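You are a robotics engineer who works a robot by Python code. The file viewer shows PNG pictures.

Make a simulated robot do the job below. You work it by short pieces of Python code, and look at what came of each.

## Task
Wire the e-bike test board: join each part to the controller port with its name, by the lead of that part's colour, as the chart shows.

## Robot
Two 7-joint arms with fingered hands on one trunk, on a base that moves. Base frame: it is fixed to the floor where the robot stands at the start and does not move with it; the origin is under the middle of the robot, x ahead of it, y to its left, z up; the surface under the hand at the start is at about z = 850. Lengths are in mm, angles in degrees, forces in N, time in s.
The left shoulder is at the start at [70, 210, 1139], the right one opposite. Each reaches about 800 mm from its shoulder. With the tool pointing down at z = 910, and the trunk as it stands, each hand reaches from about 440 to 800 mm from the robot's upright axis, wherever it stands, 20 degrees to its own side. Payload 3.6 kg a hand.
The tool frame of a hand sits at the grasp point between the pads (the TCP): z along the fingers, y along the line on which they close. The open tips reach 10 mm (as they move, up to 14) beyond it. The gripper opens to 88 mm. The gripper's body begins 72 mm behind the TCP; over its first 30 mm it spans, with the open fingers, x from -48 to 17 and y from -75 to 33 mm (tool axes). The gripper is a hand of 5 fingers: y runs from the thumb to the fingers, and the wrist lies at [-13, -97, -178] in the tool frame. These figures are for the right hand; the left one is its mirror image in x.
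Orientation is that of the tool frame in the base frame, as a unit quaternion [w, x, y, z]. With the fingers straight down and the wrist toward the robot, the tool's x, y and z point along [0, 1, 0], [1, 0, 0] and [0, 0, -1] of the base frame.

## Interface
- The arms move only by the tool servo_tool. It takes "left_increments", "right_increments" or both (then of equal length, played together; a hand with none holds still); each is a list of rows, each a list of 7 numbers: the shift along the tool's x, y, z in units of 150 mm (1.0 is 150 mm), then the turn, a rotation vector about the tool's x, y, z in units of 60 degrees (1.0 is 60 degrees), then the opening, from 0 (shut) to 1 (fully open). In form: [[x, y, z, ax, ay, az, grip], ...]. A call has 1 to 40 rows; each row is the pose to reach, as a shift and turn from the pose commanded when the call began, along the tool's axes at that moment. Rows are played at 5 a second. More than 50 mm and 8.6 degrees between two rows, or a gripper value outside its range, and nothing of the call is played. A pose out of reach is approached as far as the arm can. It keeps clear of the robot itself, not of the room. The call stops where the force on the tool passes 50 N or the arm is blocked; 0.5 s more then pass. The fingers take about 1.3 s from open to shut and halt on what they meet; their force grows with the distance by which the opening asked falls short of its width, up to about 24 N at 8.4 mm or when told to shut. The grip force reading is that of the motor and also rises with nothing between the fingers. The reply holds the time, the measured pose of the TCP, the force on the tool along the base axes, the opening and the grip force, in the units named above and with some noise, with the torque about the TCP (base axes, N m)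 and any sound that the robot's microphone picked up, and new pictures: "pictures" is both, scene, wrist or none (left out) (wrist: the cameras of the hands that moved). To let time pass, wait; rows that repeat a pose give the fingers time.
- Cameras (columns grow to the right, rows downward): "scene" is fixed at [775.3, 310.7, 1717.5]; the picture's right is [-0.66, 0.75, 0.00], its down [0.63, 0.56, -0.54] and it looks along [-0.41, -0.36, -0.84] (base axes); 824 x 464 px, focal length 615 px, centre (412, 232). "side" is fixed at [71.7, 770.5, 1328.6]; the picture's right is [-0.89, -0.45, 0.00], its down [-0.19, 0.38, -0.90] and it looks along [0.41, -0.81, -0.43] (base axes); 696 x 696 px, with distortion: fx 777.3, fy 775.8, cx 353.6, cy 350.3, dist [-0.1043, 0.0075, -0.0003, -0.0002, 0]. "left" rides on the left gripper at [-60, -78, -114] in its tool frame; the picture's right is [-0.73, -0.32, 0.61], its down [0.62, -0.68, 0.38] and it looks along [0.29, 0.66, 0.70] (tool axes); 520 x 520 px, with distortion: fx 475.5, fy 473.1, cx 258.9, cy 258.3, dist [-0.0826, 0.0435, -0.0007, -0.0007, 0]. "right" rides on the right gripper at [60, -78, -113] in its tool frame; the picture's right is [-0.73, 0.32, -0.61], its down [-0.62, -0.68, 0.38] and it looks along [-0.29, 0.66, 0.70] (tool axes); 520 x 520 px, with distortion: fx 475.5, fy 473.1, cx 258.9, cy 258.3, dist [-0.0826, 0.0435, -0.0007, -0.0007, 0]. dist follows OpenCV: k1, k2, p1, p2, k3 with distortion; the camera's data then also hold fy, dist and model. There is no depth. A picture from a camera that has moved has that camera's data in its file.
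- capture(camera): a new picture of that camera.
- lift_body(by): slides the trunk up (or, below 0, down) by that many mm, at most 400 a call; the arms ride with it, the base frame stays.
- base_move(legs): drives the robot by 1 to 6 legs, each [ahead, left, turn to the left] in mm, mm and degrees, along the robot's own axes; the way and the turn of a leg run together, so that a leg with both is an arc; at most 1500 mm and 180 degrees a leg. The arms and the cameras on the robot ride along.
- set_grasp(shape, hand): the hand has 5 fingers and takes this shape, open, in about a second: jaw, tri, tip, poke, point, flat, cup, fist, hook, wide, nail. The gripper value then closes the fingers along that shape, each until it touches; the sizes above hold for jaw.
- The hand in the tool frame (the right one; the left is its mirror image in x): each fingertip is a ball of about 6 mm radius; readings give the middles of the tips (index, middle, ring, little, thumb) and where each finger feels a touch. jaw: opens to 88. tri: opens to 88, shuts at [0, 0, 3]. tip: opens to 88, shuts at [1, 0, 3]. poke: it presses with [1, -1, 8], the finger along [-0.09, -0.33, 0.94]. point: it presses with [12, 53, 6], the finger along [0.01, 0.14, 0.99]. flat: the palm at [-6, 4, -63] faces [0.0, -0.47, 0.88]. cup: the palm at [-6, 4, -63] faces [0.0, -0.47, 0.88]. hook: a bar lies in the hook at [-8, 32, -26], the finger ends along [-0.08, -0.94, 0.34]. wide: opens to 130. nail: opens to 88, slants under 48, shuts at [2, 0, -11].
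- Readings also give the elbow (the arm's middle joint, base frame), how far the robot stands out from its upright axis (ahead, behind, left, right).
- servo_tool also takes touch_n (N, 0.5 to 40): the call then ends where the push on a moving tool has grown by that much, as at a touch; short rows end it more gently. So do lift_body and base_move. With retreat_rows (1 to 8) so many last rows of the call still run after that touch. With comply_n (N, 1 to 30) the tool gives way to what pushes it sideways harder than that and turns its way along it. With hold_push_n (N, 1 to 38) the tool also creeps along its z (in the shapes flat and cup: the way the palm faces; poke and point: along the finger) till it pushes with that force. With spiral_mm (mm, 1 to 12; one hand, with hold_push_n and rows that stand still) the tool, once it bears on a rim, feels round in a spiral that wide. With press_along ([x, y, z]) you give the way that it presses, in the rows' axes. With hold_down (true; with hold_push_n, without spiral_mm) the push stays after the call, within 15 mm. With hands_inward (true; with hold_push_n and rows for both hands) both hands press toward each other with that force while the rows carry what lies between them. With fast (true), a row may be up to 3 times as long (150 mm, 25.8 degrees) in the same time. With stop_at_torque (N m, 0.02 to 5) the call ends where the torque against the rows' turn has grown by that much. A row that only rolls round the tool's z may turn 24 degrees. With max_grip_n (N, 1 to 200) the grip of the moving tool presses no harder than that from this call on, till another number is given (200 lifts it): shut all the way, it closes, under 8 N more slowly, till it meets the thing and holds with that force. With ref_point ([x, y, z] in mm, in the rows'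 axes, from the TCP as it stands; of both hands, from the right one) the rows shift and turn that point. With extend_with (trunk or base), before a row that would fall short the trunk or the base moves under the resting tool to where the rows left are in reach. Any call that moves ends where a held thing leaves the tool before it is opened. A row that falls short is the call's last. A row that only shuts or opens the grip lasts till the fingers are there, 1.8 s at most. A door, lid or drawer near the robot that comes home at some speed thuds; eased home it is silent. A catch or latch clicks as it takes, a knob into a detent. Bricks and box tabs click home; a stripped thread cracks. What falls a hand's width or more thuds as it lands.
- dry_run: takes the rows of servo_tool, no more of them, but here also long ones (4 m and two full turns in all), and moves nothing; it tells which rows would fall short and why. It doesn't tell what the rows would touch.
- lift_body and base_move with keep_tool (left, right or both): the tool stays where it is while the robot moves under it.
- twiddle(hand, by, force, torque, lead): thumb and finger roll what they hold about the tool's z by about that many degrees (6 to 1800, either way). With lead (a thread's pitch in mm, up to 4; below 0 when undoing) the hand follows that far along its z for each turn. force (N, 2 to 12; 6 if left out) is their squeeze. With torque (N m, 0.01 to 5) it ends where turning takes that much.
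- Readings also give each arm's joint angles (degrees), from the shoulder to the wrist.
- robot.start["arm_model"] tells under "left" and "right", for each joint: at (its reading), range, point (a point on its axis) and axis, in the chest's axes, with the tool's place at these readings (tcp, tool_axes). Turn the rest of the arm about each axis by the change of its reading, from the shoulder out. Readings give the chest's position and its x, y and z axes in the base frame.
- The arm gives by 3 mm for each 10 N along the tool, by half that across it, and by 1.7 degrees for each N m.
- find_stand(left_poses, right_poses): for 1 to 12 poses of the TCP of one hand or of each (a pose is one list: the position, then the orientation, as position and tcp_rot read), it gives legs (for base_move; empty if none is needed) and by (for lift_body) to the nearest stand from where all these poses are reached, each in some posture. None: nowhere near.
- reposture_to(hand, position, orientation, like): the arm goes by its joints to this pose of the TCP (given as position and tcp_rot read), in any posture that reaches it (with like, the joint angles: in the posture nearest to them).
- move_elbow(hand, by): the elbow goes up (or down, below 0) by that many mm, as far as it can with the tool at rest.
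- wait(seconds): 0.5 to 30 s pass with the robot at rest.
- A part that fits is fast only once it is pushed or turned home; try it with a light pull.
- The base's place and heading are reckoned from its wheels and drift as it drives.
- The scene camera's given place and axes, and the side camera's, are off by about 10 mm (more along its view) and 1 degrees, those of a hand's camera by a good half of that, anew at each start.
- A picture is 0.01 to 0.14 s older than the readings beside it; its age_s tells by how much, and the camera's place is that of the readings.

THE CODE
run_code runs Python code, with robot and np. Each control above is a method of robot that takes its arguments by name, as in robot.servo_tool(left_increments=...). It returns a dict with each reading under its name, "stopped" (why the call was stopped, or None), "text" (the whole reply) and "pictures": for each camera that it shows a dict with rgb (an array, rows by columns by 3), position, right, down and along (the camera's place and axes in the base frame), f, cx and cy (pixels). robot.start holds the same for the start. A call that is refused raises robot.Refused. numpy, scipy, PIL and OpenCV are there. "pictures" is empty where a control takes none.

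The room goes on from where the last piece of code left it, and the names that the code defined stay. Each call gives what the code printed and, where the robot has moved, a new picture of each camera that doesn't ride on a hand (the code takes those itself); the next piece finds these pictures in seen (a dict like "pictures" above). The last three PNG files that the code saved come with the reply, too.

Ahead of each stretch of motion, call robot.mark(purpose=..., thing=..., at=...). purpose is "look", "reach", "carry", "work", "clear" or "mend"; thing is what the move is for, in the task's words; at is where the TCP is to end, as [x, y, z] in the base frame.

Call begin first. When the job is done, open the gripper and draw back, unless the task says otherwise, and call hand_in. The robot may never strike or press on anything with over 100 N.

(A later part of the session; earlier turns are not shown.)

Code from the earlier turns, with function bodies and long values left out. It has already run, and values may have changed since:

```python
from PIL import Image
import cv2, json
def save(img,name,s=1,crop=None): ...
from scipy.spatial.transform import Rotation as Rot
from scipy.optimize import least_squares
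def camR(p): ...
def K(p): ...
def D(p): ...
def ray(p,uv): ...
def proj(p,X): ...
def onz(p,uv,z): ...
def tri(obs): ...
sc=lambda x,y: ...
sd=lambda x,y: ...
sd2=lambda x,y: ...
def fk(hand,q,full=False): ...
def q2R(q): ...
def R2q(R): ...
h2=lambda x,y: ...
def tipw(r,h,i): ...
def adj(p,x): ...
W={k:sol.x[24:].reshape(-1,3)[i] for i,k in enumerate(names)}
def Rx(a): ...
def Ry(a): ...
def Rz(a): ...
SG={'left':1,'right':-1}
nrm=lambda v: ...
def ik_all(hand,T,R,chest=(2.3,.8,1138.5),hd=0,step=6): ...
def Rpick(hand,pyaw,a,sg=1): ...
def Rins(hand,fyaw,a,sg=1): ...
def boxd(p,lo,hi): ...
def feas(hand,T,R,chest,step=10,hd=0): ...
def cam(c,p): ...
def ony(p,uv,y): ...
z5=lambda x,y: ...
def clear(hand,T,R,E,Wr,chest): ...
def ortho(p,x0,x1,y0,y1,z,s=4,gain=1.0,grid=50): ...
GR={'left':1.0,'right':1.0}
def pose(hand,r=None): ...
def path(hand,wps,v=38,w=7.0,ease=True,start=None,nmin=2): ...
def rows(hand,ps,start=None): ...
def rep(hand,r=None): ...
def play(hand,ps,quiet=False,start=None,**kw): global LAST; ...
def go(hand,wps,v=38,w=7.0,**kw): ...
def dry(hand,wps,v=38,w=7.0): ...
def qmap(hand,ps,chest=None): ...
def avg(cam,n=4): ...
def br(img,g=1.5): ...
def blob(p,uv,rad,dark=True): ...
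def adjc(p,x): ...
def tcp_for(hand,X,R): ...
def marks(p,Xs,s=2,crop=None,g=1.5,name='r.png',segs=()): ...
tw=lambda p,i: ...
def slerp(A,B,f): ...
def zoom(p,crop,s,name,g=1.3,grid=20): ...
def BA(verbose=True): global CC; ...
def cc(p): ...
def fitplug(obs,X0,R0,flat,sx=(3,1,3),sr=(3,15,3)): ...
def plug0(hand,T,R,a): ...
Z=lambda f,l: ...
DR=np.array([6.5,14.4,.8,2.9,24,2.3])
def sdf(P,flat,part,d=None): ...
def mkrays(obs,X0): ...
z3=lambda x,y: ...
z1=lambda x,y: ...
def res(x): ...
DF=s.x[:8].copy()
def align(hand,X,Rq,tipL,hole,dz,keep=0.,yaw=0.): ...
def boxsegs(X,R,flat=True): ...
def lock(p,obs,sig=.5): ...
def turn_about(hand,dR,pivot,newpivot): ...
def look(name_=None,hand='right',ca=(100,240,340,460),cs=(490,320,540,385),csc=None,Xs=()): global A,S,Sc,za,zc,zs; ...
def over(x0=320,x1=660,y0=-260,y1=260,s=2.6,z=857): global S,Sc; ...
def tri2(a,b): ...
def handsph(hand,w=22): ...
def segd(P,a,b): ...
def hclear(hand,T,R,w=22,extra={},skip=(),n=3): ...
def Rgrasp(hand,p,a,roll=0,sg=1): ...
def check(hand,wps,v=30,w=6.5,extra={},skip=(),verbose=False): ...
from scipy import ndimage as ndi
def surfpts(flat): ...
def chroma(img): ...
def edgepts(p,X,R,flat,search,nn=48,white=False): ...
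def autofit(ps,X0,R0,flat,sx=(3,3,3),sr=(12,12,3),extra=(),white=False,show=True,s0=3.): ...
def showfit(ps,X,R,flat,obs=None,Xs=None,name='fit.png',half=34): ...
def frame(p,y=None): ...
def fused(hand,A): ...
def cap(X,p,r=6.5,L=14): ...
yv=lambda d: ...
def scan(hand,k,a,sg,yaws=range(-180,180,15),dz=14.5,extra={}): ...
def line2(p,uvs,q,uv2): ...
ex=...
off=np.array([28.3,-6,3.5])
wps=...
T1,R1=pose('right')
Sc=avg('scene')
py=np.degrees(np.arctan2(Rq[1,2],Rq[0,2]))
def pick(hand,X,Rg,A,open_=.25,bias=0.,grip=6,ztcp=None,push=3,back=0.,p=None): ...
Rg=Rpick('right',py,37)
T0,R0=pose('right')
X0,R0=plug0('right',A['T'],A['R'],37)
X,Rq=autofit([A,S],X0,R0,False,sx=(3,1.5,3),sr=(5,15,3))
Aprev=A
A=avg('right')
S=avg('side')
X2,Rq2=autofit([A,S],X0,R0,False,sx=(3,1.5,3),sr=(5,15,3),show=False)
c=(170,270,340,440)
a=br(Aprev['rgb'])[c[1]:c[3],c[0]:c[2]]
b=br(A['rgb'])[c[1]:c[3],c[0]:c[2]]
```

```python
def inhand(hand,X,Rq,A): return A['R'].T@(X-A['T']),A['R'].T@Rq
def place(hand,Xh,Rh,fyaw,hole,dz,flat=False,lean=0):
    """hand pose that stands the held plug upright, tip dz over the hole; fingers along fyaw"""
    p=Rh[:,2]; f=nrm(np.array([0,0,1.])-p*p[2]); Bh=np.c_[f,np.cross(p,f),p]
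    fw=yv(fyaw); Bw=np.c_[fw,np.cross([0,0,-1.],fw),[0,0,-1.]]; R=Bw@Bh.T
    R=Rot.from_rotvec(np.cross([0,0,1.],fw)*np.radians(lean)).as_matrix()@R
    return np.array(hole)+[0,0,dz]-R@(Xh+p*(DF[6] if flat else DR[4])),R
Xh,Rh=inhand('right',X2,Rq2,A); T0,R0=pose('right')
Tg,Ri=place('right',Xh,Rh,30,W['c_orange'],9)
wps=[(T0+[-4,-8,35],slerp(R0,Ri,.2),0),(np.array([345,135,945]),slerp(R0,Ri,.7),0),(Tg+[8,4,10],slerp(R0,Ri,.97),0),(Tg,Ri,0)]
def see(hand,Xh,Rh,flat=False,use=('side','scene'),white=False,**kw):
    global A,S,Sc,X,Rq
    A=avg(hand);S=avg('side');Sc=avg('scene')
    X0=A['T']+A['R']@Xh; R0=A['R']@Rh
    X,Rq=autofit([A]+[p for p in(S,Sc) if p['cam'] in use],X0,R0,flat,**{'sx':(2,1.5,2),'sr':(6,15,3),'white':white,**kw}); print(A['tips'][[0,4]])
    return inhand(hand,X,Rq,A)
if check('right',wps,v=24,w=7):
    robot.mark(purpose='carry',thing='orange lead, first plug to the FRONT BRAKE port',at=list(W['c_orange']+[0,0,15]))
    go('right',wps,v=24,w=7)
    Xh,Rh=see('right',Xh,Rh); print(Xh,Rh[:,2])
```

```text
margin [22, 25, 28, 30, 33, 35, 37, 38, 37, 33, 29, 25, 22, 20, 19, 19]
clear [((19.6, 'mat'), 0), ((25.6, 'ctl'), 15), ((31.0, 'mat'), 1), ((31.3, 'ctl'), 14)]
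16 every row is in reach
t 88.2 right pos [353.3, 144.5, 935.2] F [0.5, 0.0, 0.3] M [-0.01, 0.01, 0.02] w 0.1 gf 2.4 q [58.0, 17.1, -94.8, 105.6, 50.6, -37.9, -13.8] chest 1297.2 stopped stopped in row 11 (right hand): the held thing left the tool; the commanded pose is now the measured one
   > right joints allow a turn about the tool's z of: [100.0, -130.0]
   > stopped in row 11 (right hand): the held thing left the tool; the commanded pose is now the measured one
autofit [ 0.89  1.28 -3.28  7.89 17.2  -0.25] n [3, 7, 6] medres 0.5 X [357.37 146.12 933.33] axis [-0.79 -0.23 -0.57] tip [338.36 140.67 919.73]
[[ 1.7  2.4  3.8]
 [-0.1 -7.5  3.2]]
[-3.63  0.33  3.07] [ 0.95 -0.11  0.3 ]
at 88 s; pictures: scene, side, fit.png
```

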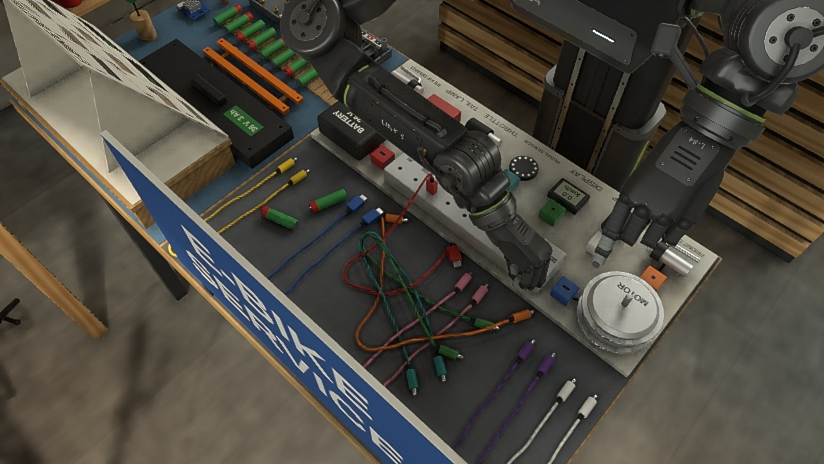

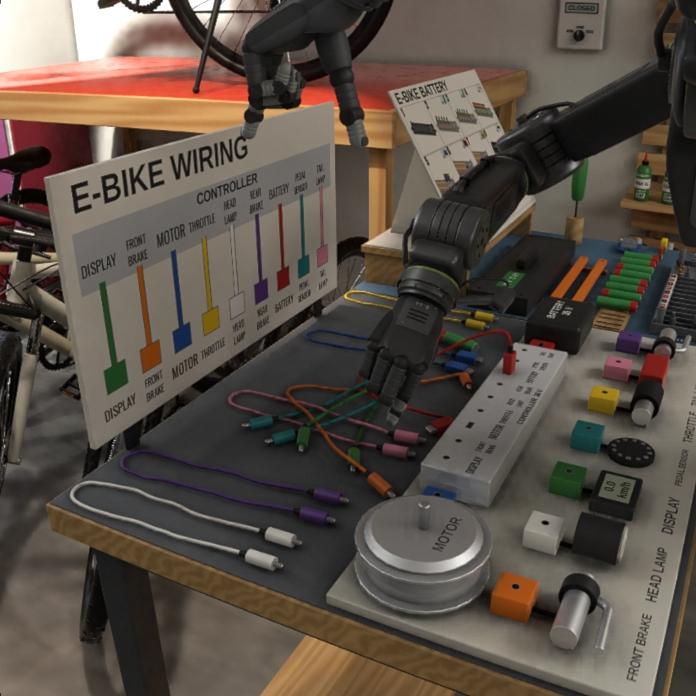

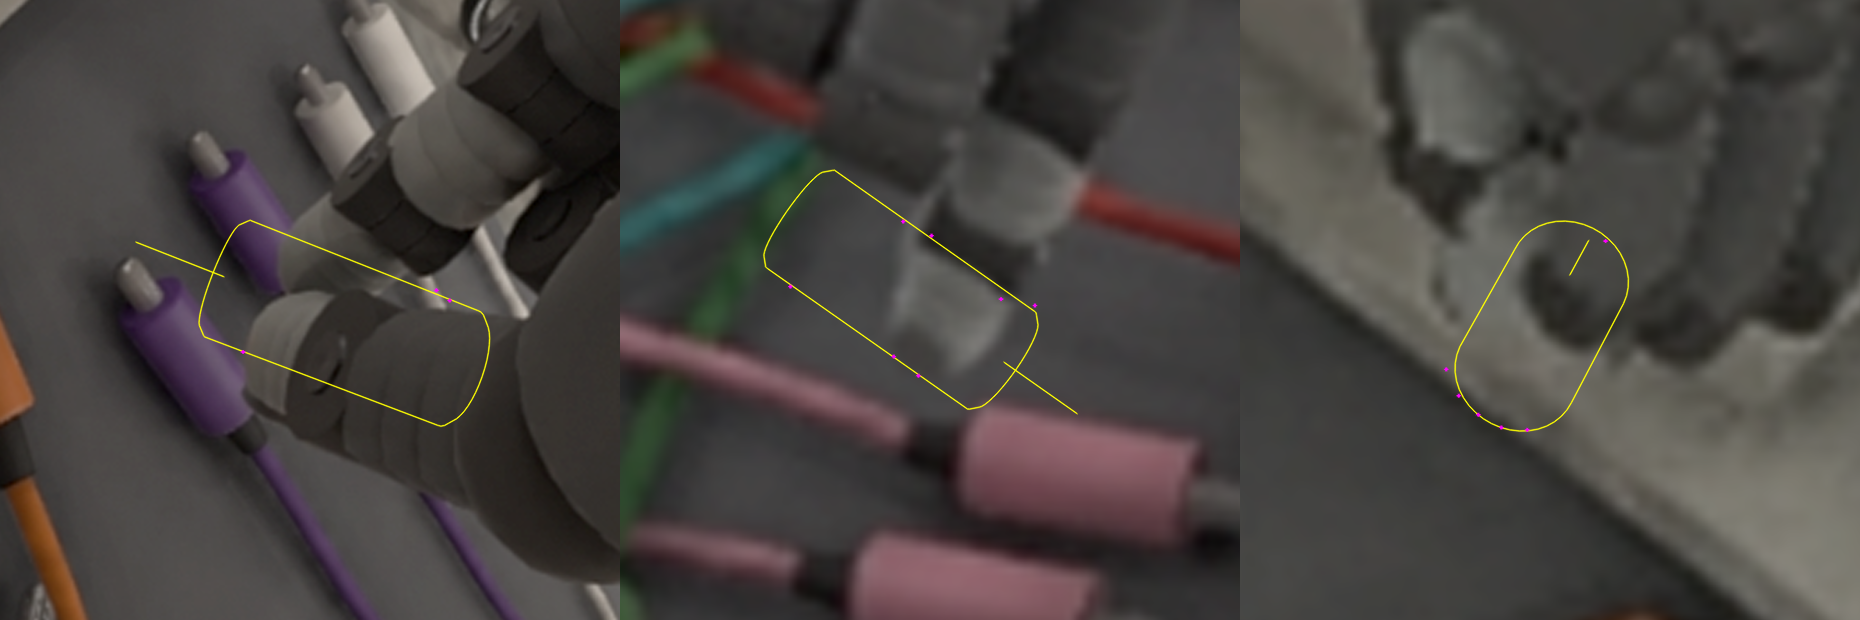

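```python
robot.mark(purpose='mend',thing='orange lead, fallen first plug',at=[360,160,860])
LAST=robot.set_grasp(shape='nail',hand='right'); GR['right']=1.; rep('right')
S=avg('side');Sc=avg('scene')
O=onz(cc(Sc),(522,317),857); print(O)
X,Rq=autofit([S,Sc],O,frame(yv(150)),False,sx=(3,5,5),sr=(20,10,3),s0=4)
py=np.degrees(np.arctan2(Rq[1,2],Rq[0,2])); O2=X
Rg=Rpick('right',py,25); T0,R0=pose('right')
pre=X+[0,0,32]-Rg@np.array([2,0,-9])
go('right',[(pre,Rg,.3)],v=15,w=6.5)
A=avg('right');S=avg('side'); print(A['tips'])
a=marks(A,[tw(A,0),tw(A,4)],1.7,name=None); c=proj(cc(S),A['T']).astype(int); b=marks(S,[tw(A,i) for i in range(5)],7.37,(c[0]-70,c[1]-80,c[0]+50,c[1]+40),name=None)
Image.fromarray(np.hstack([a,b[:a.shape[0]]])).save('r.png')
```

```text
t 89.1 right pos [353.1, 144.2, 935.5] F [0.3, 0.1, -0.5] M [0.0, -0.01, 0.01] w 77.9 gf 0.1 q [58.0, 17.1, -94.7, 105.6, 50.7, -37.9, -13.8] chest 1297.7 stopped None
[357.03 164.95 857.  ]
autofit [-1.39  2.75 -2.03 -3.26  4.6  -0.01] n [21, 22] medres 0.32 X [357.41 161.55 858.39] axis [-0.89  0.45 -0.08] tip [336.05 172.32 856.46]
t 94.2 right pos [354.4, 162.7, 880.8] F [0.1, -0.4, 0.5] M [0.01, -0.02, -0.03] w 26.7 gf 0.0 q [46.4, 10.6, -84.5, 86.0, 64.6, -42.8, 13.0] chest 1297.7 stopped None
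   > right joints allow a turn about the tool's z of: [110.0, -70.0]
[[  1.4  18.5 -10.6]
 [ -6.9  -3.  -39.6]
 [-20.5  -5.6 -46.2]
 [-30.   -7.  -52.2]
 [  0.8 -20.2 -13.1]]
at 94 s; pictures: scene, side, fit.png, r.png
```

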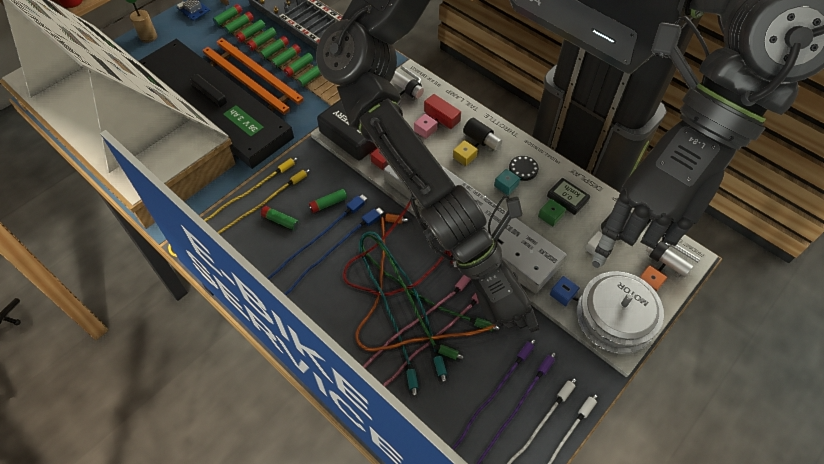

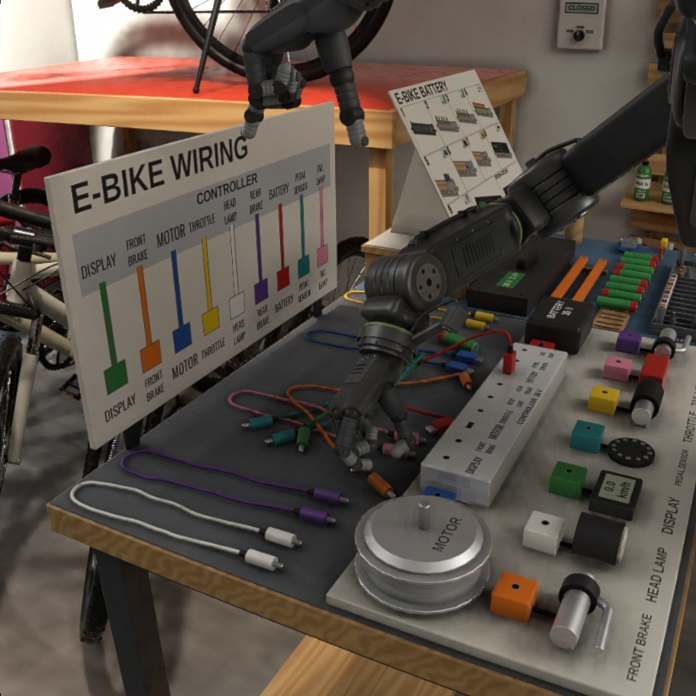

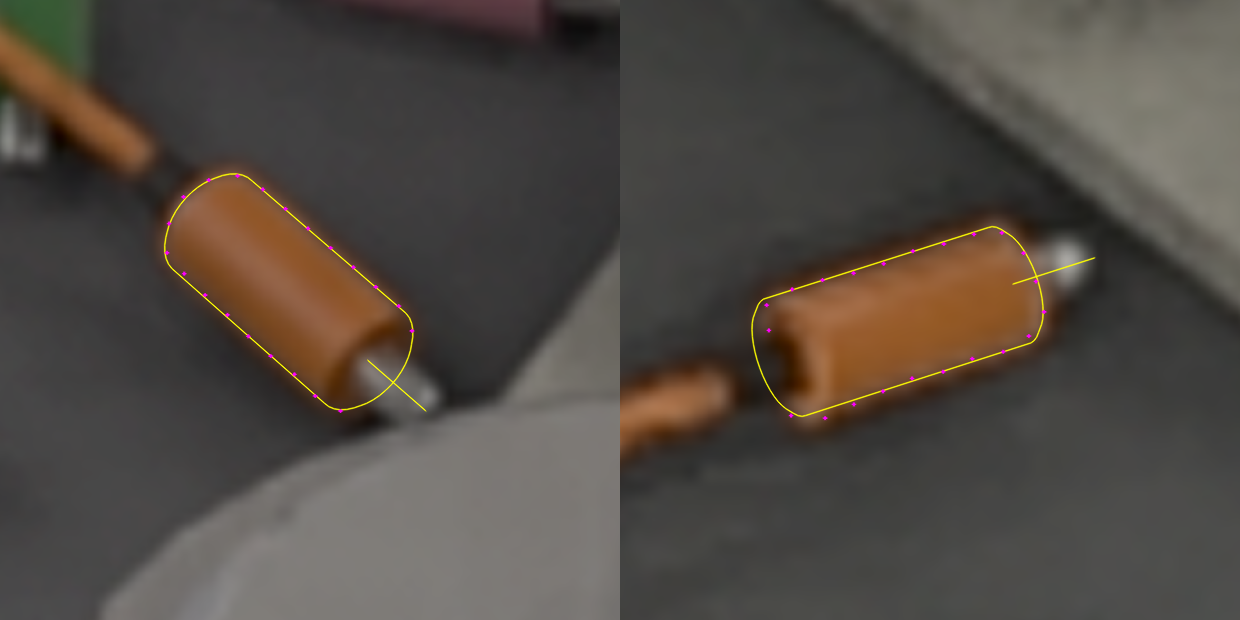

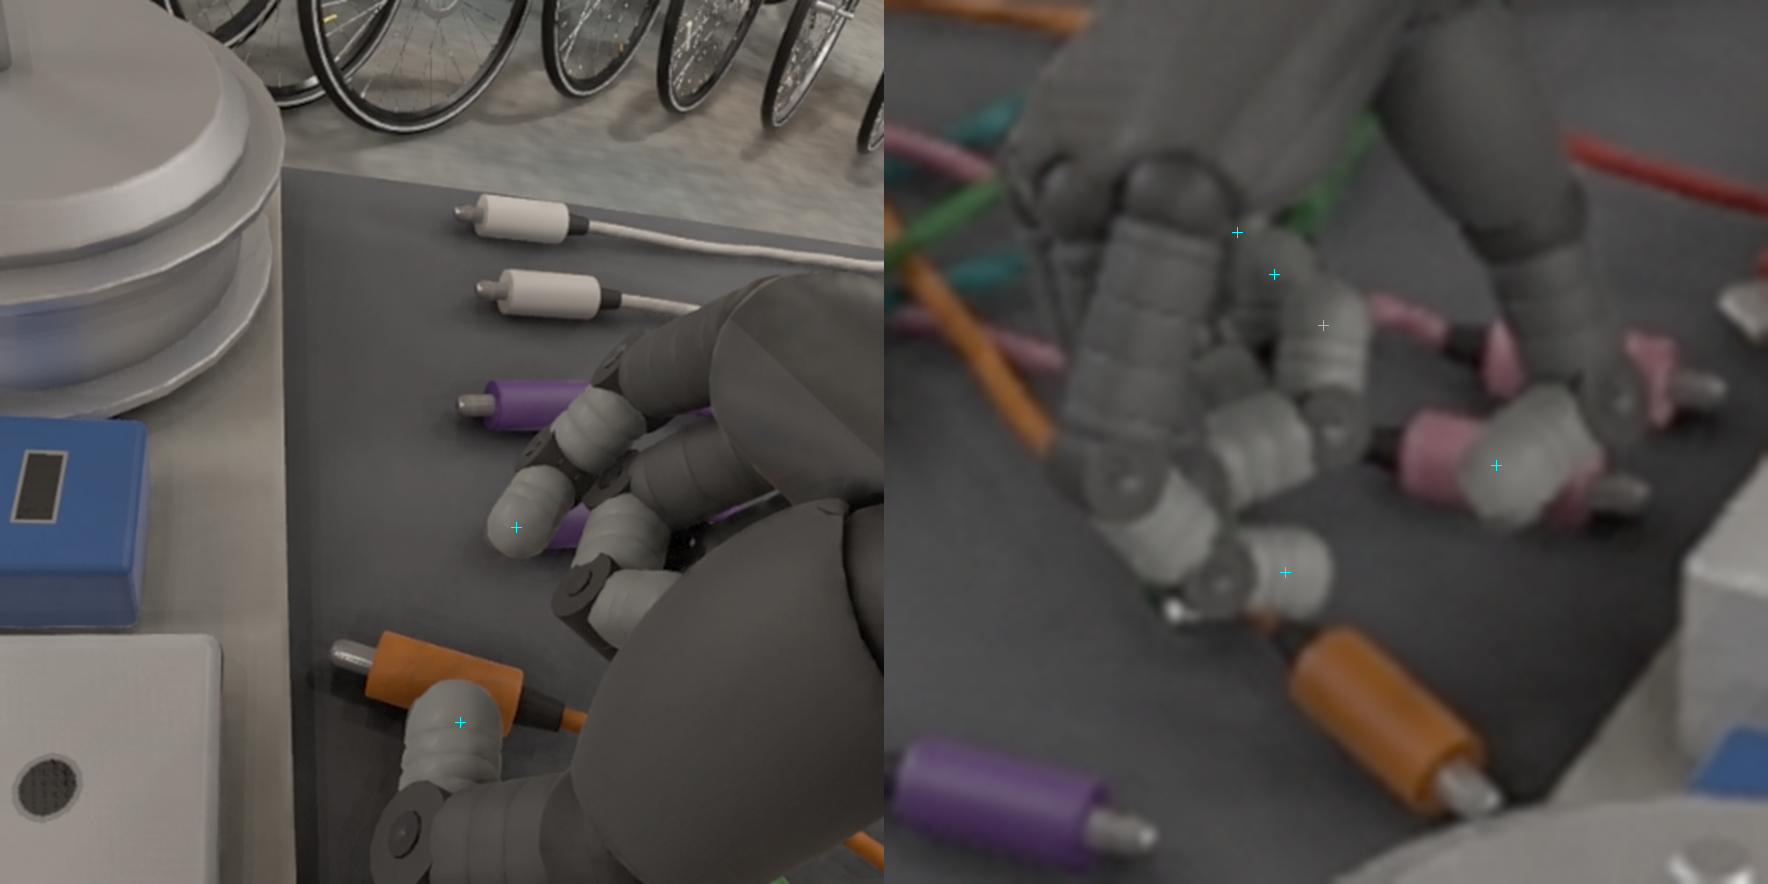

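```python
X,Rq=autofit([A,S],X,Rq,False,sx=(2,2,2),sr=(8,8,3),show=False)
py=np.degrees(np.arctan2(Rq[1,2],Rq[0,2]))
PPN=np.array([1.2,0,-11.3])
Rg=Rgrasp('right',yv(py),24,2.5); print(Rg)
def pickn(hand,X,Rg,A,open_=.28,bias=0.,grip=5,push=3,zp=861.):
    st0=fused(hand,A); P=np.array([X[0],X[1],zp]); Tg=P-Rg@(PPN*[-SG[hand],1,1])+Rg[:,1]*bias
    ps=path(hand,[(Tg+[0,0,12],Rg,open_),(Tg,Rg,open_)],v=11,w=4,start=st0)
    play(hand,ps,start=st0,quiet=True)
    T0,R0=pose(hand)
    play(hand,[(T0,R0,open_)]*4,hold_push_n=push,press_along=list(R0.T@[0,0,-1]))
    T0,R0=pose(hand)
    play(hand,[(T0,R0,0)]*2,hold_push_n=push,press_along=list(R0.T@[0,0,-1]),max_grip_n=grip)
pickn('right',X,Rg,A,bias=.8)
T0,R0=pose('right')
go('right',[(T0+[0,0,14],R0,0)],v=6)
A=avg('right');S=avg('side')
X0,R0=plug0('right',A['T'],A['R'],24); X0=A['T']+A['R']@PPN
X,Rq=autofit([A,S],X0,R0,False,sx=(3,1.5,3),sr=(5,15,3)); print(A['tips'][[0,4]]); print(inhand('right',X,Rq,A))
```

```text
autofit [-0.22 -0.22 -0.79 -3.66  3.67 -0.  ] n [37, 23] medres 0.46 X [358.2  161.4  858.67] axis [-0.91  0.39 -0.14] tip [336.34 170.69 855.22]
[[-0.83  0.39 -0.39]
 [ 0.37  0.92  0.12]
 [ 0.41 -0.04 -0.91]]
t 97.1 right pos [357.3, 163.6, 847.2] F [0.4, -0.6, 0.9] M [0.0, -0.04, 0.03] w 23.9 gf 0.1 q [45.8, 6.6, -86.2, 76.9, 69.6, -42.7, 2.7] chest 1297.7 stopped None
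   > left_mean force: [0.16, 0.05, 0.07]
   > right_mean force: [0.08, 0.14, 0.67]
   > right joints allow a turn about the tool's z of: [100.0, -60.0]
t 99.2 right pos [358.0, 164.1, 847.0] F [0.7, -0.5, 1.5] M [0.03, 0.01, -0.01] w 6.2 gf 5.0 q [45.7, 6.6, -86.1, 76.6, 69.9, -42.6, 2.2] chest 1297.7 stopped None
   > left_mean force: [-0.19, -0.19, 0.13]
   > right_mean force: [0.88, 0.11, 3.41]
   > right_touch: [[2.5, 4.7, -9.5], -, -, -, [2.6, -9.8, -11.3]]
   > right joints allow a turn about the tool's z of: [100.0, -60.0]
t 100.4 right pos [357.0, 164.0, 858.9] F [0.0, -0.4, 0.4] M [0.0, -0.01, 0.01] w 5.8 gf 5.2 q [46.6, 7.2, -85.7, 79.0, 69.0, -43.9, 4.5] chest 1297.7 stopped None
   > right_touch: [[3.5, 3.2, -10.7], -, -, -, [1.9, -9.6, -11.0]]
   > right joints allow a turn about the tool's z of: [100.0, -60.0]
autofit [ 1.29 -1.23 -0.87  3.54  0.55 -0.01] n [4, 11] medres 0.81 X [360.65 161.63 871.07] axis [-0.94  0.33  0.  ] tip [338.01 169.59 871.19]
[[  3.6   6.1  -9.6]
 [  2.3 -13.5 -11.6]]
(array([  0.93,  -1.23, -12.84]), array([[ 0.4 ,  0.06,  0.92],
       [ 0.  ,  1.  , -0.06],
       [-0.92,  0.02,  0.4 ]]))
at 100 s; pictures: scene, side, fit.png
```

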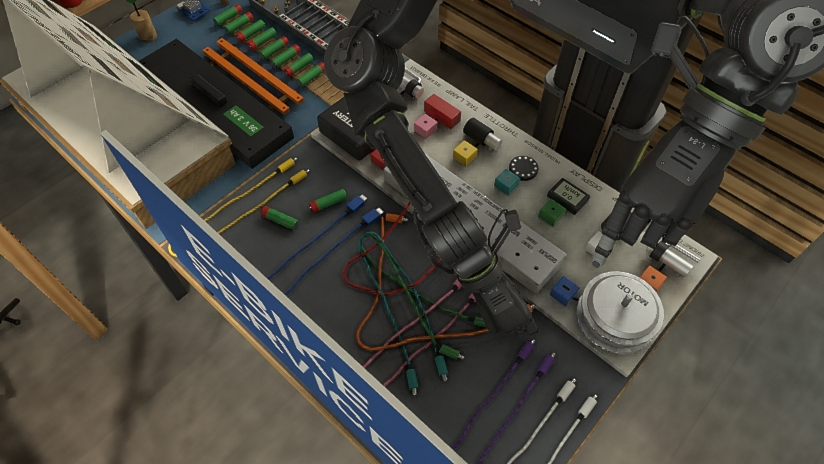

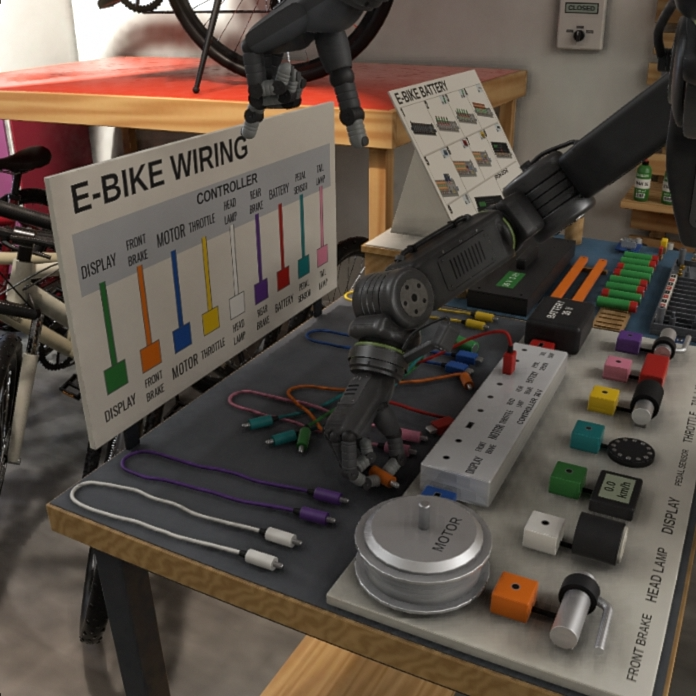

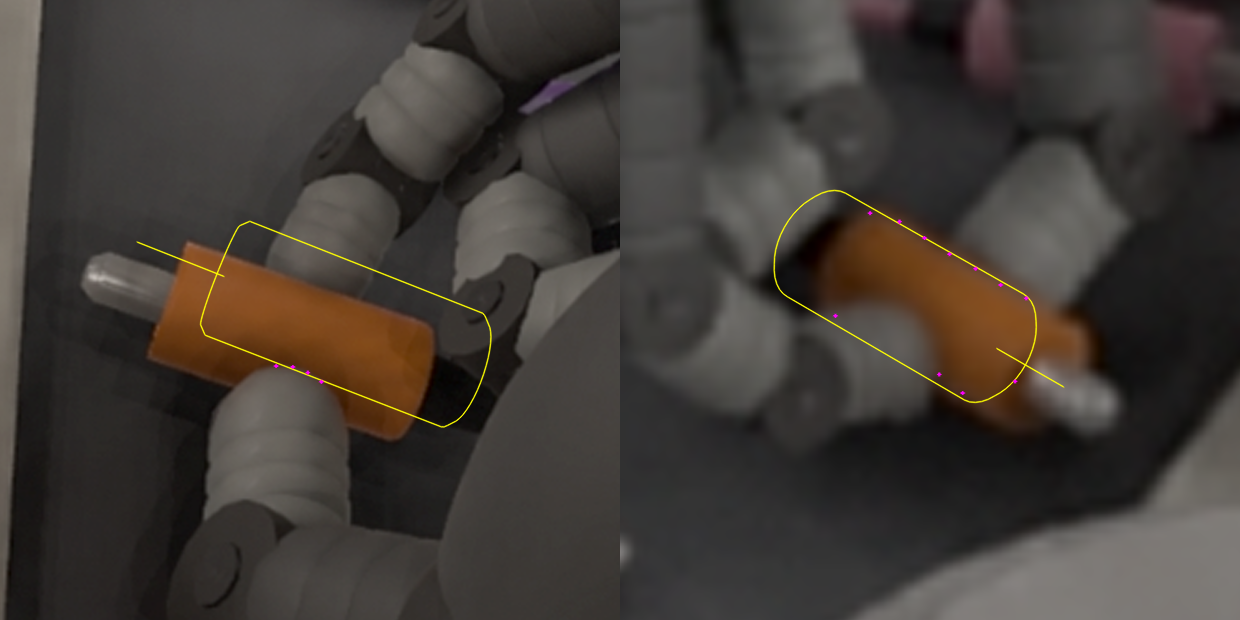

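```python
from scipy.optimize import minimize
COL={'orange':(170,90,25),'red':(150,30,25),'pink':(175,95,115),'green':(45,105,45),'teal':(25,105,100),'blue':(30,60,130),'purple':(80,40,115),'yellow':(175,145,25),'white':None}
def cmask(p,col):
    img=p['rgb'].astype(float)
    if col=='white':
        v=img.mean(-1); return v>np.percentile(v,50)*1.7
    g=img-img.mean(-1,keepdims=True); u=np.array(COL[col],float); u=nrm(u-u.mean()); al=g@u; off=np.linalg.norm(g-al[...,None]*u,axis=-1)
    return (al>.16*img.mean(-1)+4)&(off<.38*al)
def coarse(ps,X0,R0,flat,col,sx,sr,rng=14):
    data=[]
    for p in ps:
        q=cc(p); k=p['f']/np.linalg.norm(X0-q['position']); c=proj(q,X0); m=cmask(p,col).astype(np.uint8)
        n=max(3,int(6*k)//2*2+1); m=cv2.morphologyEx(m,cv2.MORPH_OPEN,cv2.getStructuringElement(cv2.MORPH_ELLIPSE,(n,n)))
        ys,xs=np.nonzero(m); keep=np.hypot(xs-c[0],ys-c[1])<(16+rng)*k; U=np.c_[xs,ys][keep].astype(float)
        if len(U)<8: continue
        lab,_=ndi.label(m); ids=lab[ys[keep],xs[keep]]; near=ids[np.argmin(np.linalg.norm(U-c,axis=1))]
        dmin={i:np.linalg.norm(U[ids==i]-c,axis=1).min()/k for i in np.unique(ids)}; U=U[[dmin[i]<max(10,dmin[near]+.1) for i in ids]]
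        U=U[np.linspace(0,len(U)-1,min(len(U),70)).astype(int)]
        for uv in U:
            o,d=ray(q,uv); t=(X0-o)@d; data.append(o+np.outer(t+np.linspace(-35,35,50),d))
    Pa=np.array(data)
    def res(x):
        R=R0@Rot.from_rotvec(np.radians(x[3:])).as_matrix(); X=X0+R0@x[:3]
        return np.r_[np.clip(sdf((Pa-X)@R,flat,'b').min(1)+.4,0,None),x[:3]/np.array(sx)*.5,x[3:]/np.array(sr)*.5]
    x=least_squares(res,np.full(6,1e-2),loss='soft_l1',max_nfev=40).x
    return X0+R0@x[:3],R0@Rot.from_rotvec(np.radians(x[3:])).as_matrix()
def fit(ps,X0,R0,col,sx=(3,3,3),sr=(12,12,3),show=True,extra=()):
    flat=col in('red','blue'); Xc,Rc=coarse(ps,np.array(X0,float),R0,flat,col,sx,sr)
    return autofit(ps,Xc,Rc,flat,sx=sx,sr=sr,white=col=='white',show=show,s0=2.,extra=extra)
X,Rq=fit([A,S],X0,R0,'orange',sx=(3,2,4)); Xh,Rh=inhand('right',X,Rq,A); print(Xh,Rh[:,2])
def seat(Xh,Rh,hand='right'):
    p=Rh[:,2]; n=nrm(np.array([0,0,1.])-p*p[2]); tp=np.array(LAST[hand+'_fingertips'])[[0,4]]
    print('a',np.degrees(np.arcsin(p[2])).round(1),'tips along pin',(tp-Xh)@p,'plug axis beyond tips',(Xh-tp)@n)
seat(Xh,Rh)
```

```text
autofit [-0.68  0.1   0.21 -1.    2.09 -0.  ] n [40, 19] medres 0.32 X [355.39 160.4  868.23] axis [-0.95  0.31 -0.05] tip [332.62 167.88 867.03]
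[ 3.75 -4.3  -8.37] [ 0.89 -0.08  0.45]
a 26.6 tips along pin [-1.51 -1.99] plug axis beyond tips [0.62 2.61]
at 100 s; pictures: fit.png
```

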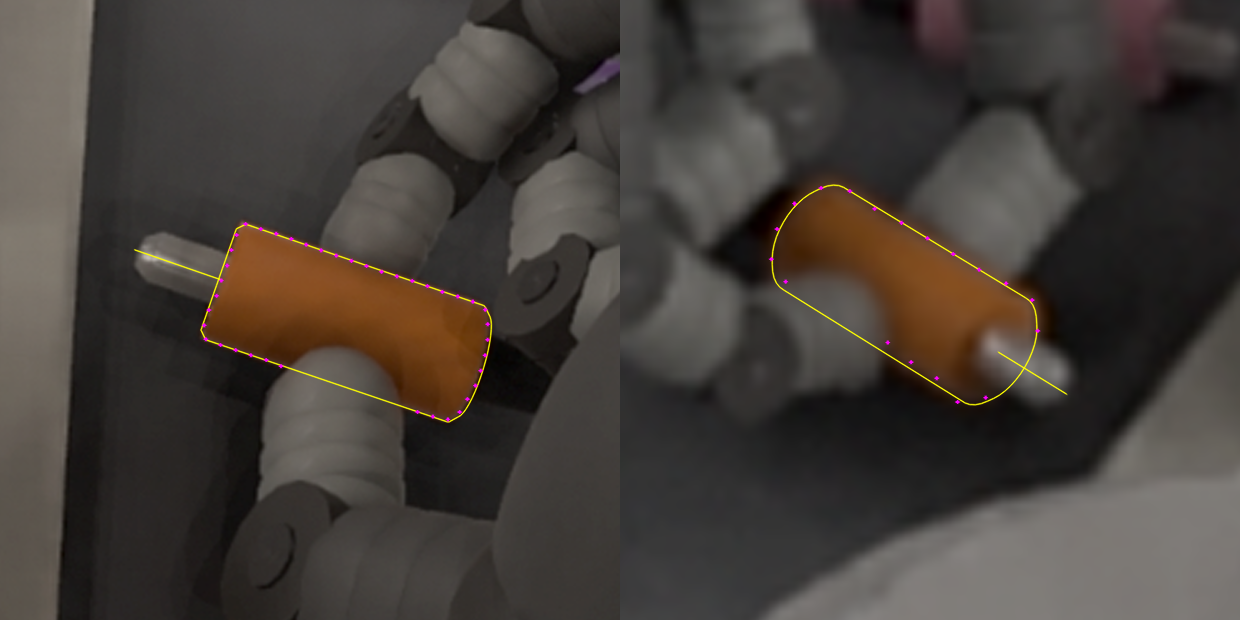

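```python
SHAPE={'left':'tip','right':'nail'}
_handsph_tip=handsph
def handsph(hand,w=22):
    if SHAPE[hand]!='nail': return _handsph_tip(hand,w)
    H=_handsph_tip(hand,w)[24:]; h=w/2+6.5; out=[]
    for c in [[((2,h,-11),6.8),((3,h+9,-17),7),((5,h+15,-30),8),((8,22,-62),11)],[((1.5,-h,-12),7),((1,-h-14,-22),8.5),((2,-h-21,-48),11),((0,-42,-72),17)]]:
        for (a,ra),(b,rb) in zip(c[:-1],c[1:]):
            for f in np.linspace(0,1,4): out.append(np.r_[np.array(a)*(1-f)+np.array(b)*f,ra*(1-f)+rb*f])
    out=np.array(out); out[:,0]*=-SG[hand]; return np.r_[out,H]
def scanh(hand,Xh,Rh,k,yaws=range(-120,150,15),flat=False,lean=0,extra={}):
    for y in yaws:
        T,R=place(hand,Xh,Rh,y,W[k],-11,flat,lean); f=min(feas(hand,T,R,LAST['chest position'],12)[0],feas(hand,T+[0,0,35],R,LAST['chest position'],12)[0])
        if f>0: print('   ',y,int(f),hclear(hand,T,R,14,extra,(k,),3))
scanh('right',Xh,Rh,'c_orange')
def see(hand,Xh,Rh,col,use=('side','scene'),**kw):
    global A,S,Sc,X,Rq
    A=avg(hand);S=avg('side');Sc=avg('scene')
    X0=A['T']+A['R']@Xh; R0=A['R']@Rh
    X,Rq=fit([A]+[p for p in(S,Sc) if p['cam'] in use],X0,R0,col,**{'sx':(2,1.5,2),'sr':(6,15,3),**kw})
    out=inhand(hand,X,Rq,A); seat(*out,hand); return out
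T0,R0=pose('right')
Tg,Ri=place('right',Xh,Rh,12,W['c_orange'],9)
wps=[(T0+[0,-6,32],slerp(R0,Ri,.2),0),(np.array([345,130,935]),slerp(R0,Ri,.65),0),(Tg+[10,4,10],slerp(R0,Ri,.95),0),(Tg,Ri,0)]
if check('right',wps,v=24,w=7):
    robot.mark(purpose='carry',thing='orange lead, first plug to the FRONT BRAKE port',at=list(W['c_orange']+[0,0,15]))
    r=go('right',wps,v=24,w=7)
    if not r['stopped']: Xh,Rh=see('right',Xh,Rh,'orange'); print(Xh,Rh[:,2])
```

```text
90 12 [(8.9, 'ctl'), (39.3, 'mat'), (45.4, 'board')]
    105 20 [(8.9, 'ctl'), (39.3, 'mat'), (45.4, 'board')]
    120 5 [(8.9, 'ctl'), (39.3, 'mat'), (45.4, 'board')]
margin [31, 32, 33, 35, 34, 35, 32, 30, 26, 26, 24, 23, 23, 17, 8]
clear [((18.7, 'mat'), 0), ((24.2, 'p_teal'), 14), ((30.2, 'board'), 1), ((30.5, 'ctl'), 2)]
15 every row is in reach
t 103.8 right pos [303.3, 106.9, 930.0] F [-0.3, -0.9, 0.1] M [-0.01, -0.02, 0.0] w 5.8 gf 5.4 q [37.0, 22.6, -108.0, 119.2, -41.9, -56.9, 12.3] chest 1297.4 stopped None
   > right_touch: [[3.0, 2.5, -9.6], -, -, -, [2.2, -10.5, -11.7]]
   > right joints allow a turn about the tool's z of: [120.0, -100.0]
autofit [  2.35   2.47  -3.5  -25.11  16.34   0.8 ] n [27, 12, 21] medres 0.61 X [292.54 101.78 931.88] axis [-0.19 -0.03 -0.98] tip [287.88 101.1  908.34]
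a 15.5 tips along pin [ 0.04 -0.27] plug axis beyond tips [-1.63  0.35]
[  3.28  -3.1  -11.19] [ 0.96 -0.07  0.27]
at 104 s; pictures: scene, side, fit.png
```

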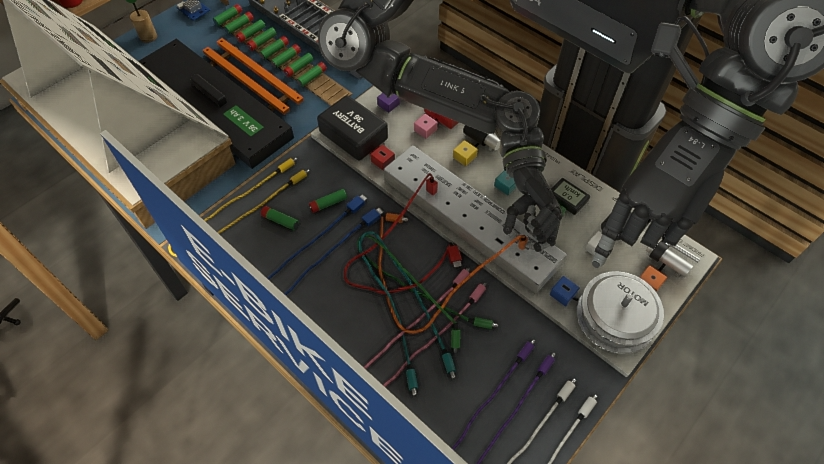

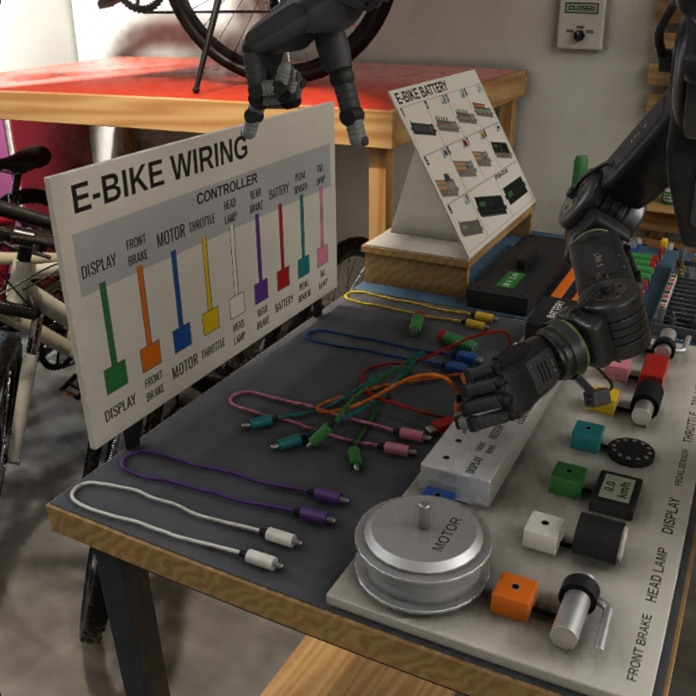

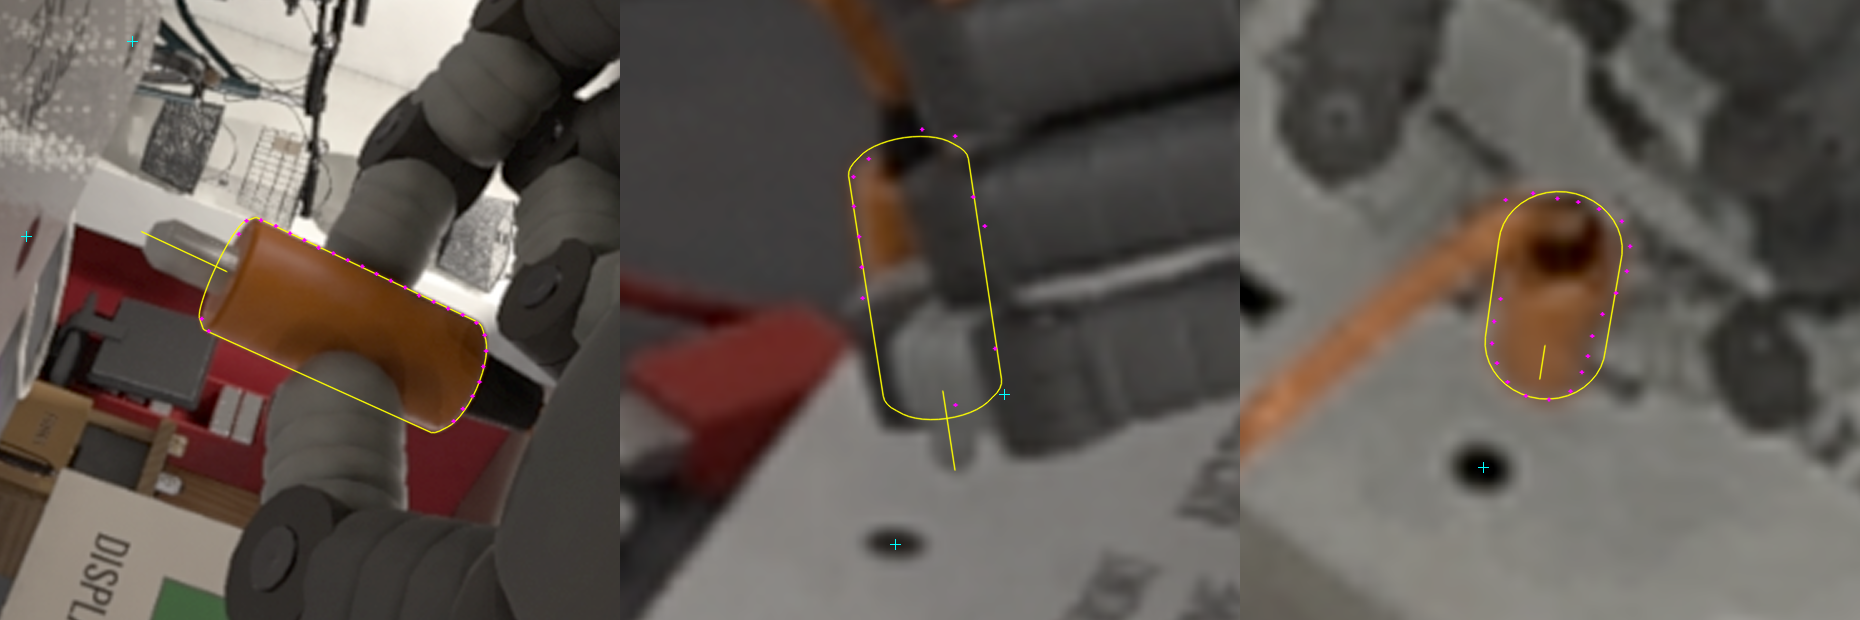

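```python
def clear(hand,T,R,E,Wr,chest):
    ch=np.array(chest); P=np.linspace(E,Wr,5); rad=np.array([62,52,46,44,46])
    cm=T+R@np.array([-SG[hand]*67,-94,-130]); P=np.r_[P,[T+R@np.array([SG[hand]*10,-20,-90])],[T+R@np.array([SG[hand]*12,-55,-122])],[cm]]; rad=np.r_[rad,35,45,20]
    d=np.array([boxd(P-ch,(-100,-130,-150),(140,130,300)),boxd(P-ch,(-200,-90,-900),(20,90,0)),boxd(P,(645,-290,850),(660,285,1180)),boxd(P,(50,-900,0),(330,350,890)),boxd(P,(50,-900,0),(650,350,850)),boxd(P,(458,-900,850),(700,-387,928)),boxd(P,(510,-900,850),(700,-400,1130))])
    d[3,5:]=99; return np.min(d-rad)
def fitview(ps,X,R,half=34):
    """pixel maps of the panes of fit.png"""
    out=[]
    for j,p in enumerate(ps):
        q=cc(p); k=p['f']/np.linalg.norm(X-q['position']); c=proj(q,X+4*R[:,2]); s=620/(2*half*k)
        out.append(lambda x,y,j=j,s=s,c=c:((x-620*j-310)/s+c[0],(y-310)/s+c[1]))
    return out
fa,fs,fc=fitview([A,S,Sc],X,Rq)
ext=[(A,'p',Z(fa,[(228,238),(200,226),(175,219),(152,227),(143,247),(152,268),(180,280),(200,288)])),(S,'p',Z(fs,[(931,440),(952,472),(976,445)]))]
X,Rq=autofit([A,Sc],X,Rq,False,sx=(3,3,3),sr=(10,10,3),extra=ext,s0=1.5,show=False); showfit([A,S,Sc],X,Rq,False)
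Xh,Rh=inhand('right',X,Rq,A); seat(Xh,Rh)
for lean in (5,10):
    print('lean',lean); scanh('right',Xh,Rh,'c_orange',range(-15,125,10),lean=lean)
```

```text
autofit [-0.38  0.31 -0.24  1.33  2.03 -0.  ] n [27, 21] medres 0.58 X [292.93 102.13 932.04] axis [-0.23 -0.05 -0.97] tip [287.49 100.81 908.7 ]
a 13.3 tips along pin [0.07 0.2 ] plug axis beyond tips [-1.28  0.81]
lean 5
    -15 7 [(-5.7, 'disp'), (1.6, 'p_green'), (5.8, 'board')]
    -5 7 [(5.8, 'board'), (6.7, 'ctl'), (11.6, 'p_teal')]
    5 7 [(-11.0, 'p_teal'), (5.8, 'board'), (6.7, 'ctl')]
    15 7 [(-11.0, 'p_teal'), (5.8, 'board'), (6.7, 'ctl')]
    25 7 [(5.8, 'board'), (6.7, 'ctl'), (8.0, 'p_teal')]
    35 7 [(-8.7, 'ctl'), (5.8, 'board'), (15.8, 'mat')]
    45 7 [(-11.0, 'ctl'), (2.8, 'cord_c_red'), (5.8, 'board')]
    55 7 [(-18.8, 'cord_c_red'), (-11.0, 'ctl'), (-10.6, 'in_c_red')]
    65 7 [(-13.9, 'cord_c_red'), (-11.0, 'ctl'), (-7.2, 'in_c_red')]
    75 7 [(5.7, 'ctl'), (9.5, 'board'), (9.9, 'cord_c_red')]
    85 7 [(6.7, 'ctl'), (15.8, 'mat'), (25.4, 'board')]
    95 7 [(6.7, 'ctl'), (15.8, 'mat'), (43.2, 'board')]
    105 7 [(6.7, 'ctl'), (15.8, 'mat'), (43.2, 'board')]
    115 4 [(6.7, 'ctl'), (15.8, 'mat'), (43.2, 'board')]
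lean 10
    -15 17 [(4.6, 'disp'), (6.5, 'ctl'), (7.2, 'p_green')]
    -5 19 [(6.5, 'ctl'), (12.1, 'p_teal'), (18.2, 'board')]
    5 19 [(-6.8, 'p_teal'), (6.5, 'ctl'), (18.2, 'board')]
    15 19 [(-6.9, 'p_teal'), (6.5, 'ctl'), (18.2, 'board')]
    25 19 [(6.5, 'ctl'), (8.5, 'p_teal'), (18.2, 'board')]
    35 19 [(-8.7, 'ctl'), (18.2, 'board'), (28.2, 'mat')]
    45 19 [(-11.0, 'ctl'), (7.6, 'cord_c_red'), (13.2, 'in_c_red')]
    55 19 [(-11.0, 'ctl'), (-6.9, 'cord_c_red'), (-3.2, 'in_c_red')]
    65 19 [(-11.0, 'ctl'), (-0.6, 'cord_c_red'), (6.6, 'in_c_red')]
    75 19 [(6.5, 'ctl'), (20.1, 'board'), (20.1, 'cord_c_red')]
    85 19 [(6.5, 'ctl'), (28.2, 'mat'), (32.3, 'board')]
    95 19 [(6.5, 'ctl'), (28.2, 'mat'), (43.0, 'board')]
    105 18 [(6.5, 'ctl'), (28.2, 'mat'), (43.0, 'board')]
    115 8 [(6.5, 'ctl'), (28.2, 'mat'), (43.0, 'board')]
at 104 s; pictures: fit.png
```

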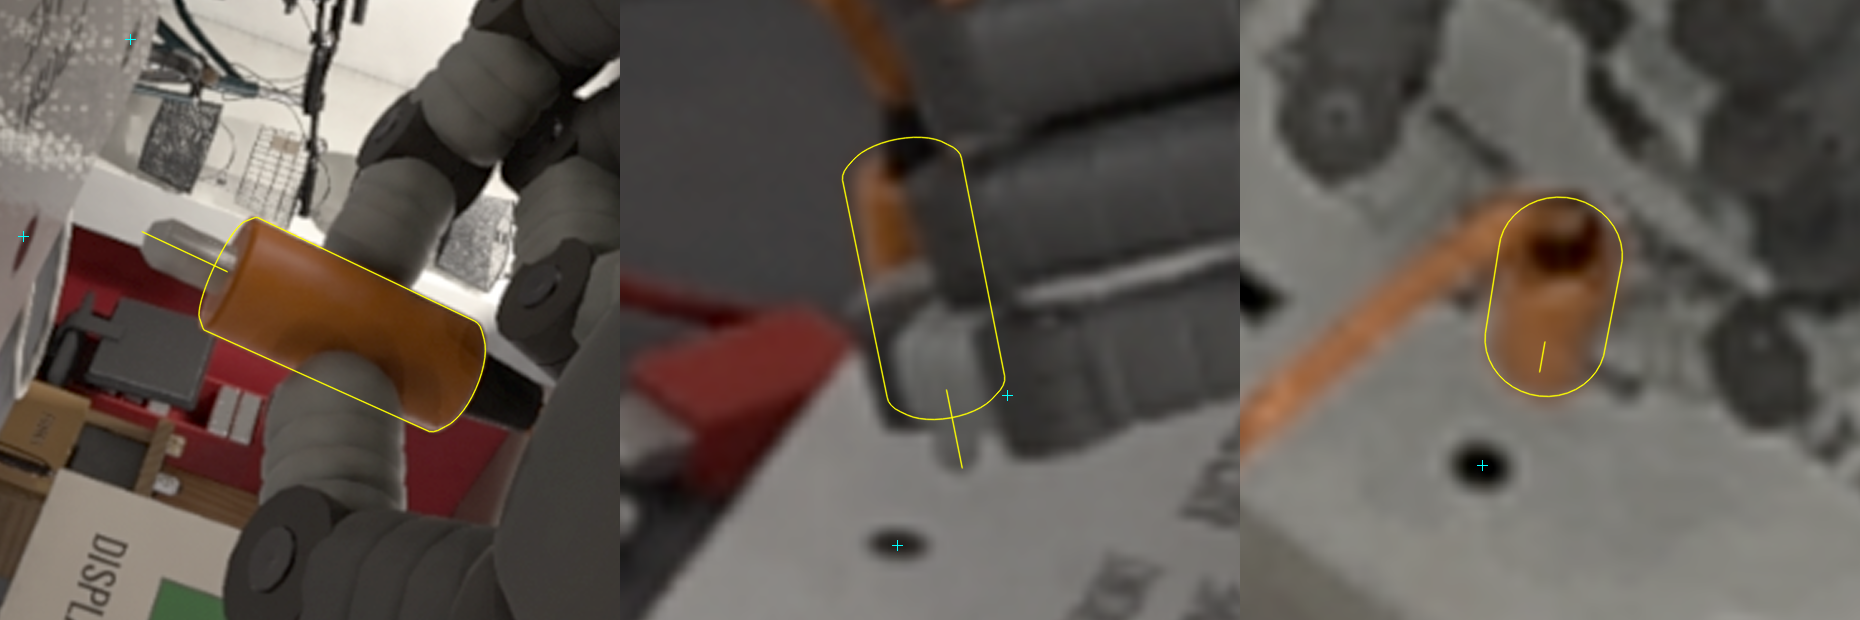

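```python
Tg,Ri=place('right',Xh,Rh,25,W['c_orange']+[-.6,0,0],3.5,lean=12); print(Ri[:,2],A['R'][:,2])
go('right',[(Tg,Ri,0)],v=6,w=4)
def peek(hand,Xh,Rh,k,flat=False,half=16,n=4):
    global A,S,Sc,PV
    A=avg(hand,n);S=avg('side',6);Sc=avg('scene',6); PV=[]; ims=[]
    Xw=A['T']+A['R']@Xh; Rw=A['R']@Rh; tip=Xw+(DF[6] if flat else DR[4])*Rw[:,2]
    for j,p in enumerate([A,S,Sc]):
        q=cc(p); kk=p['f']/np.linalg.norm(W[k]-q['position']); c=proj(q,W[k]+[0,0,6]); s=620/(2*half*kk)
        M=np.array([[s,0,310-s*c[0]],[0,s,310-s*c[1]]]); im=cv2.warpAffine(br(p['rgb'],1.4),M,(620,620),flags=cv2.INTER_CUBIC)
        for Y,colr in((W[k],(0,255,255)),(tip,(255,255,0))):
            u=M@np.r_[proj(q,Y),1]; cv2.drawMarker(im,(int(round(u[0])),int(round(u[1]))),colr,cv2.MARKER_CROSS,9,1); print(p['cam'],(u+[620*j,0]).round(),end=' ')
        PV.append((p,lambda x,y,j=j,s=s,c=c:np.array([(x-620*j-310)/s+c[0],(y-310)/s+c[1]]),s)); ims.append(im)
    Image.fromarray(np.hstack(ims)).save('peek.png'); print('pred tip-hole',tip-W[k]); return tip
def offset(k,obs,prior,sp=(2,2,2)):
    """obs: {pane:(tip px, hole px or None)} -> tip minus hole"""
    def res(d):
        r=list((d-prior)/sp)
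        for j,(t,h) in obs.items():
            p,f,s=PV[j]; q=cc(p); h0=proj(q,W[k]); hh=h0 if h is None else f(*h)
            r+=list(((proj(q,W[k]+d)-h0)-(f(*t)-hh))*s/8)
        return r
    s=least_squares(res,np.array(prior,float)); print('offset',s.x,'res',np.round(s.fun[3:],1)); return s.x
tip=peek('right',Xh,Rh,'c_orange')
```

```text
[ 0.82  0.38 -0.43] [ 0.87  0.18 -0.45]
t 107.3 right pos [307.5, 109.6, 920.8] F [0.1, 0.5, 0.1] M [0.04, -0.03, -0.03] w 4.6 gf 5.1 q [42.0, 27.0, -109.5, 116.8, -44.7, -39.4, 16.4] chest 1297.4 stopped None
   > right_touch: [[3.8, 2.3, -10.0], -, -, -, [2.9, -11.0, -11.6]]
   > right joints allow a turn about the tool's z of: [160.0, -110.0]
right [198. 271.] right [246. 281.] side [923. 410.] side [933. 371.] scene [1532.  371.] scene [1544.  341.] pred tip-hole [-0.37  0.01  2.49]
at 108 s; pictures: scene, side, peek.png
```

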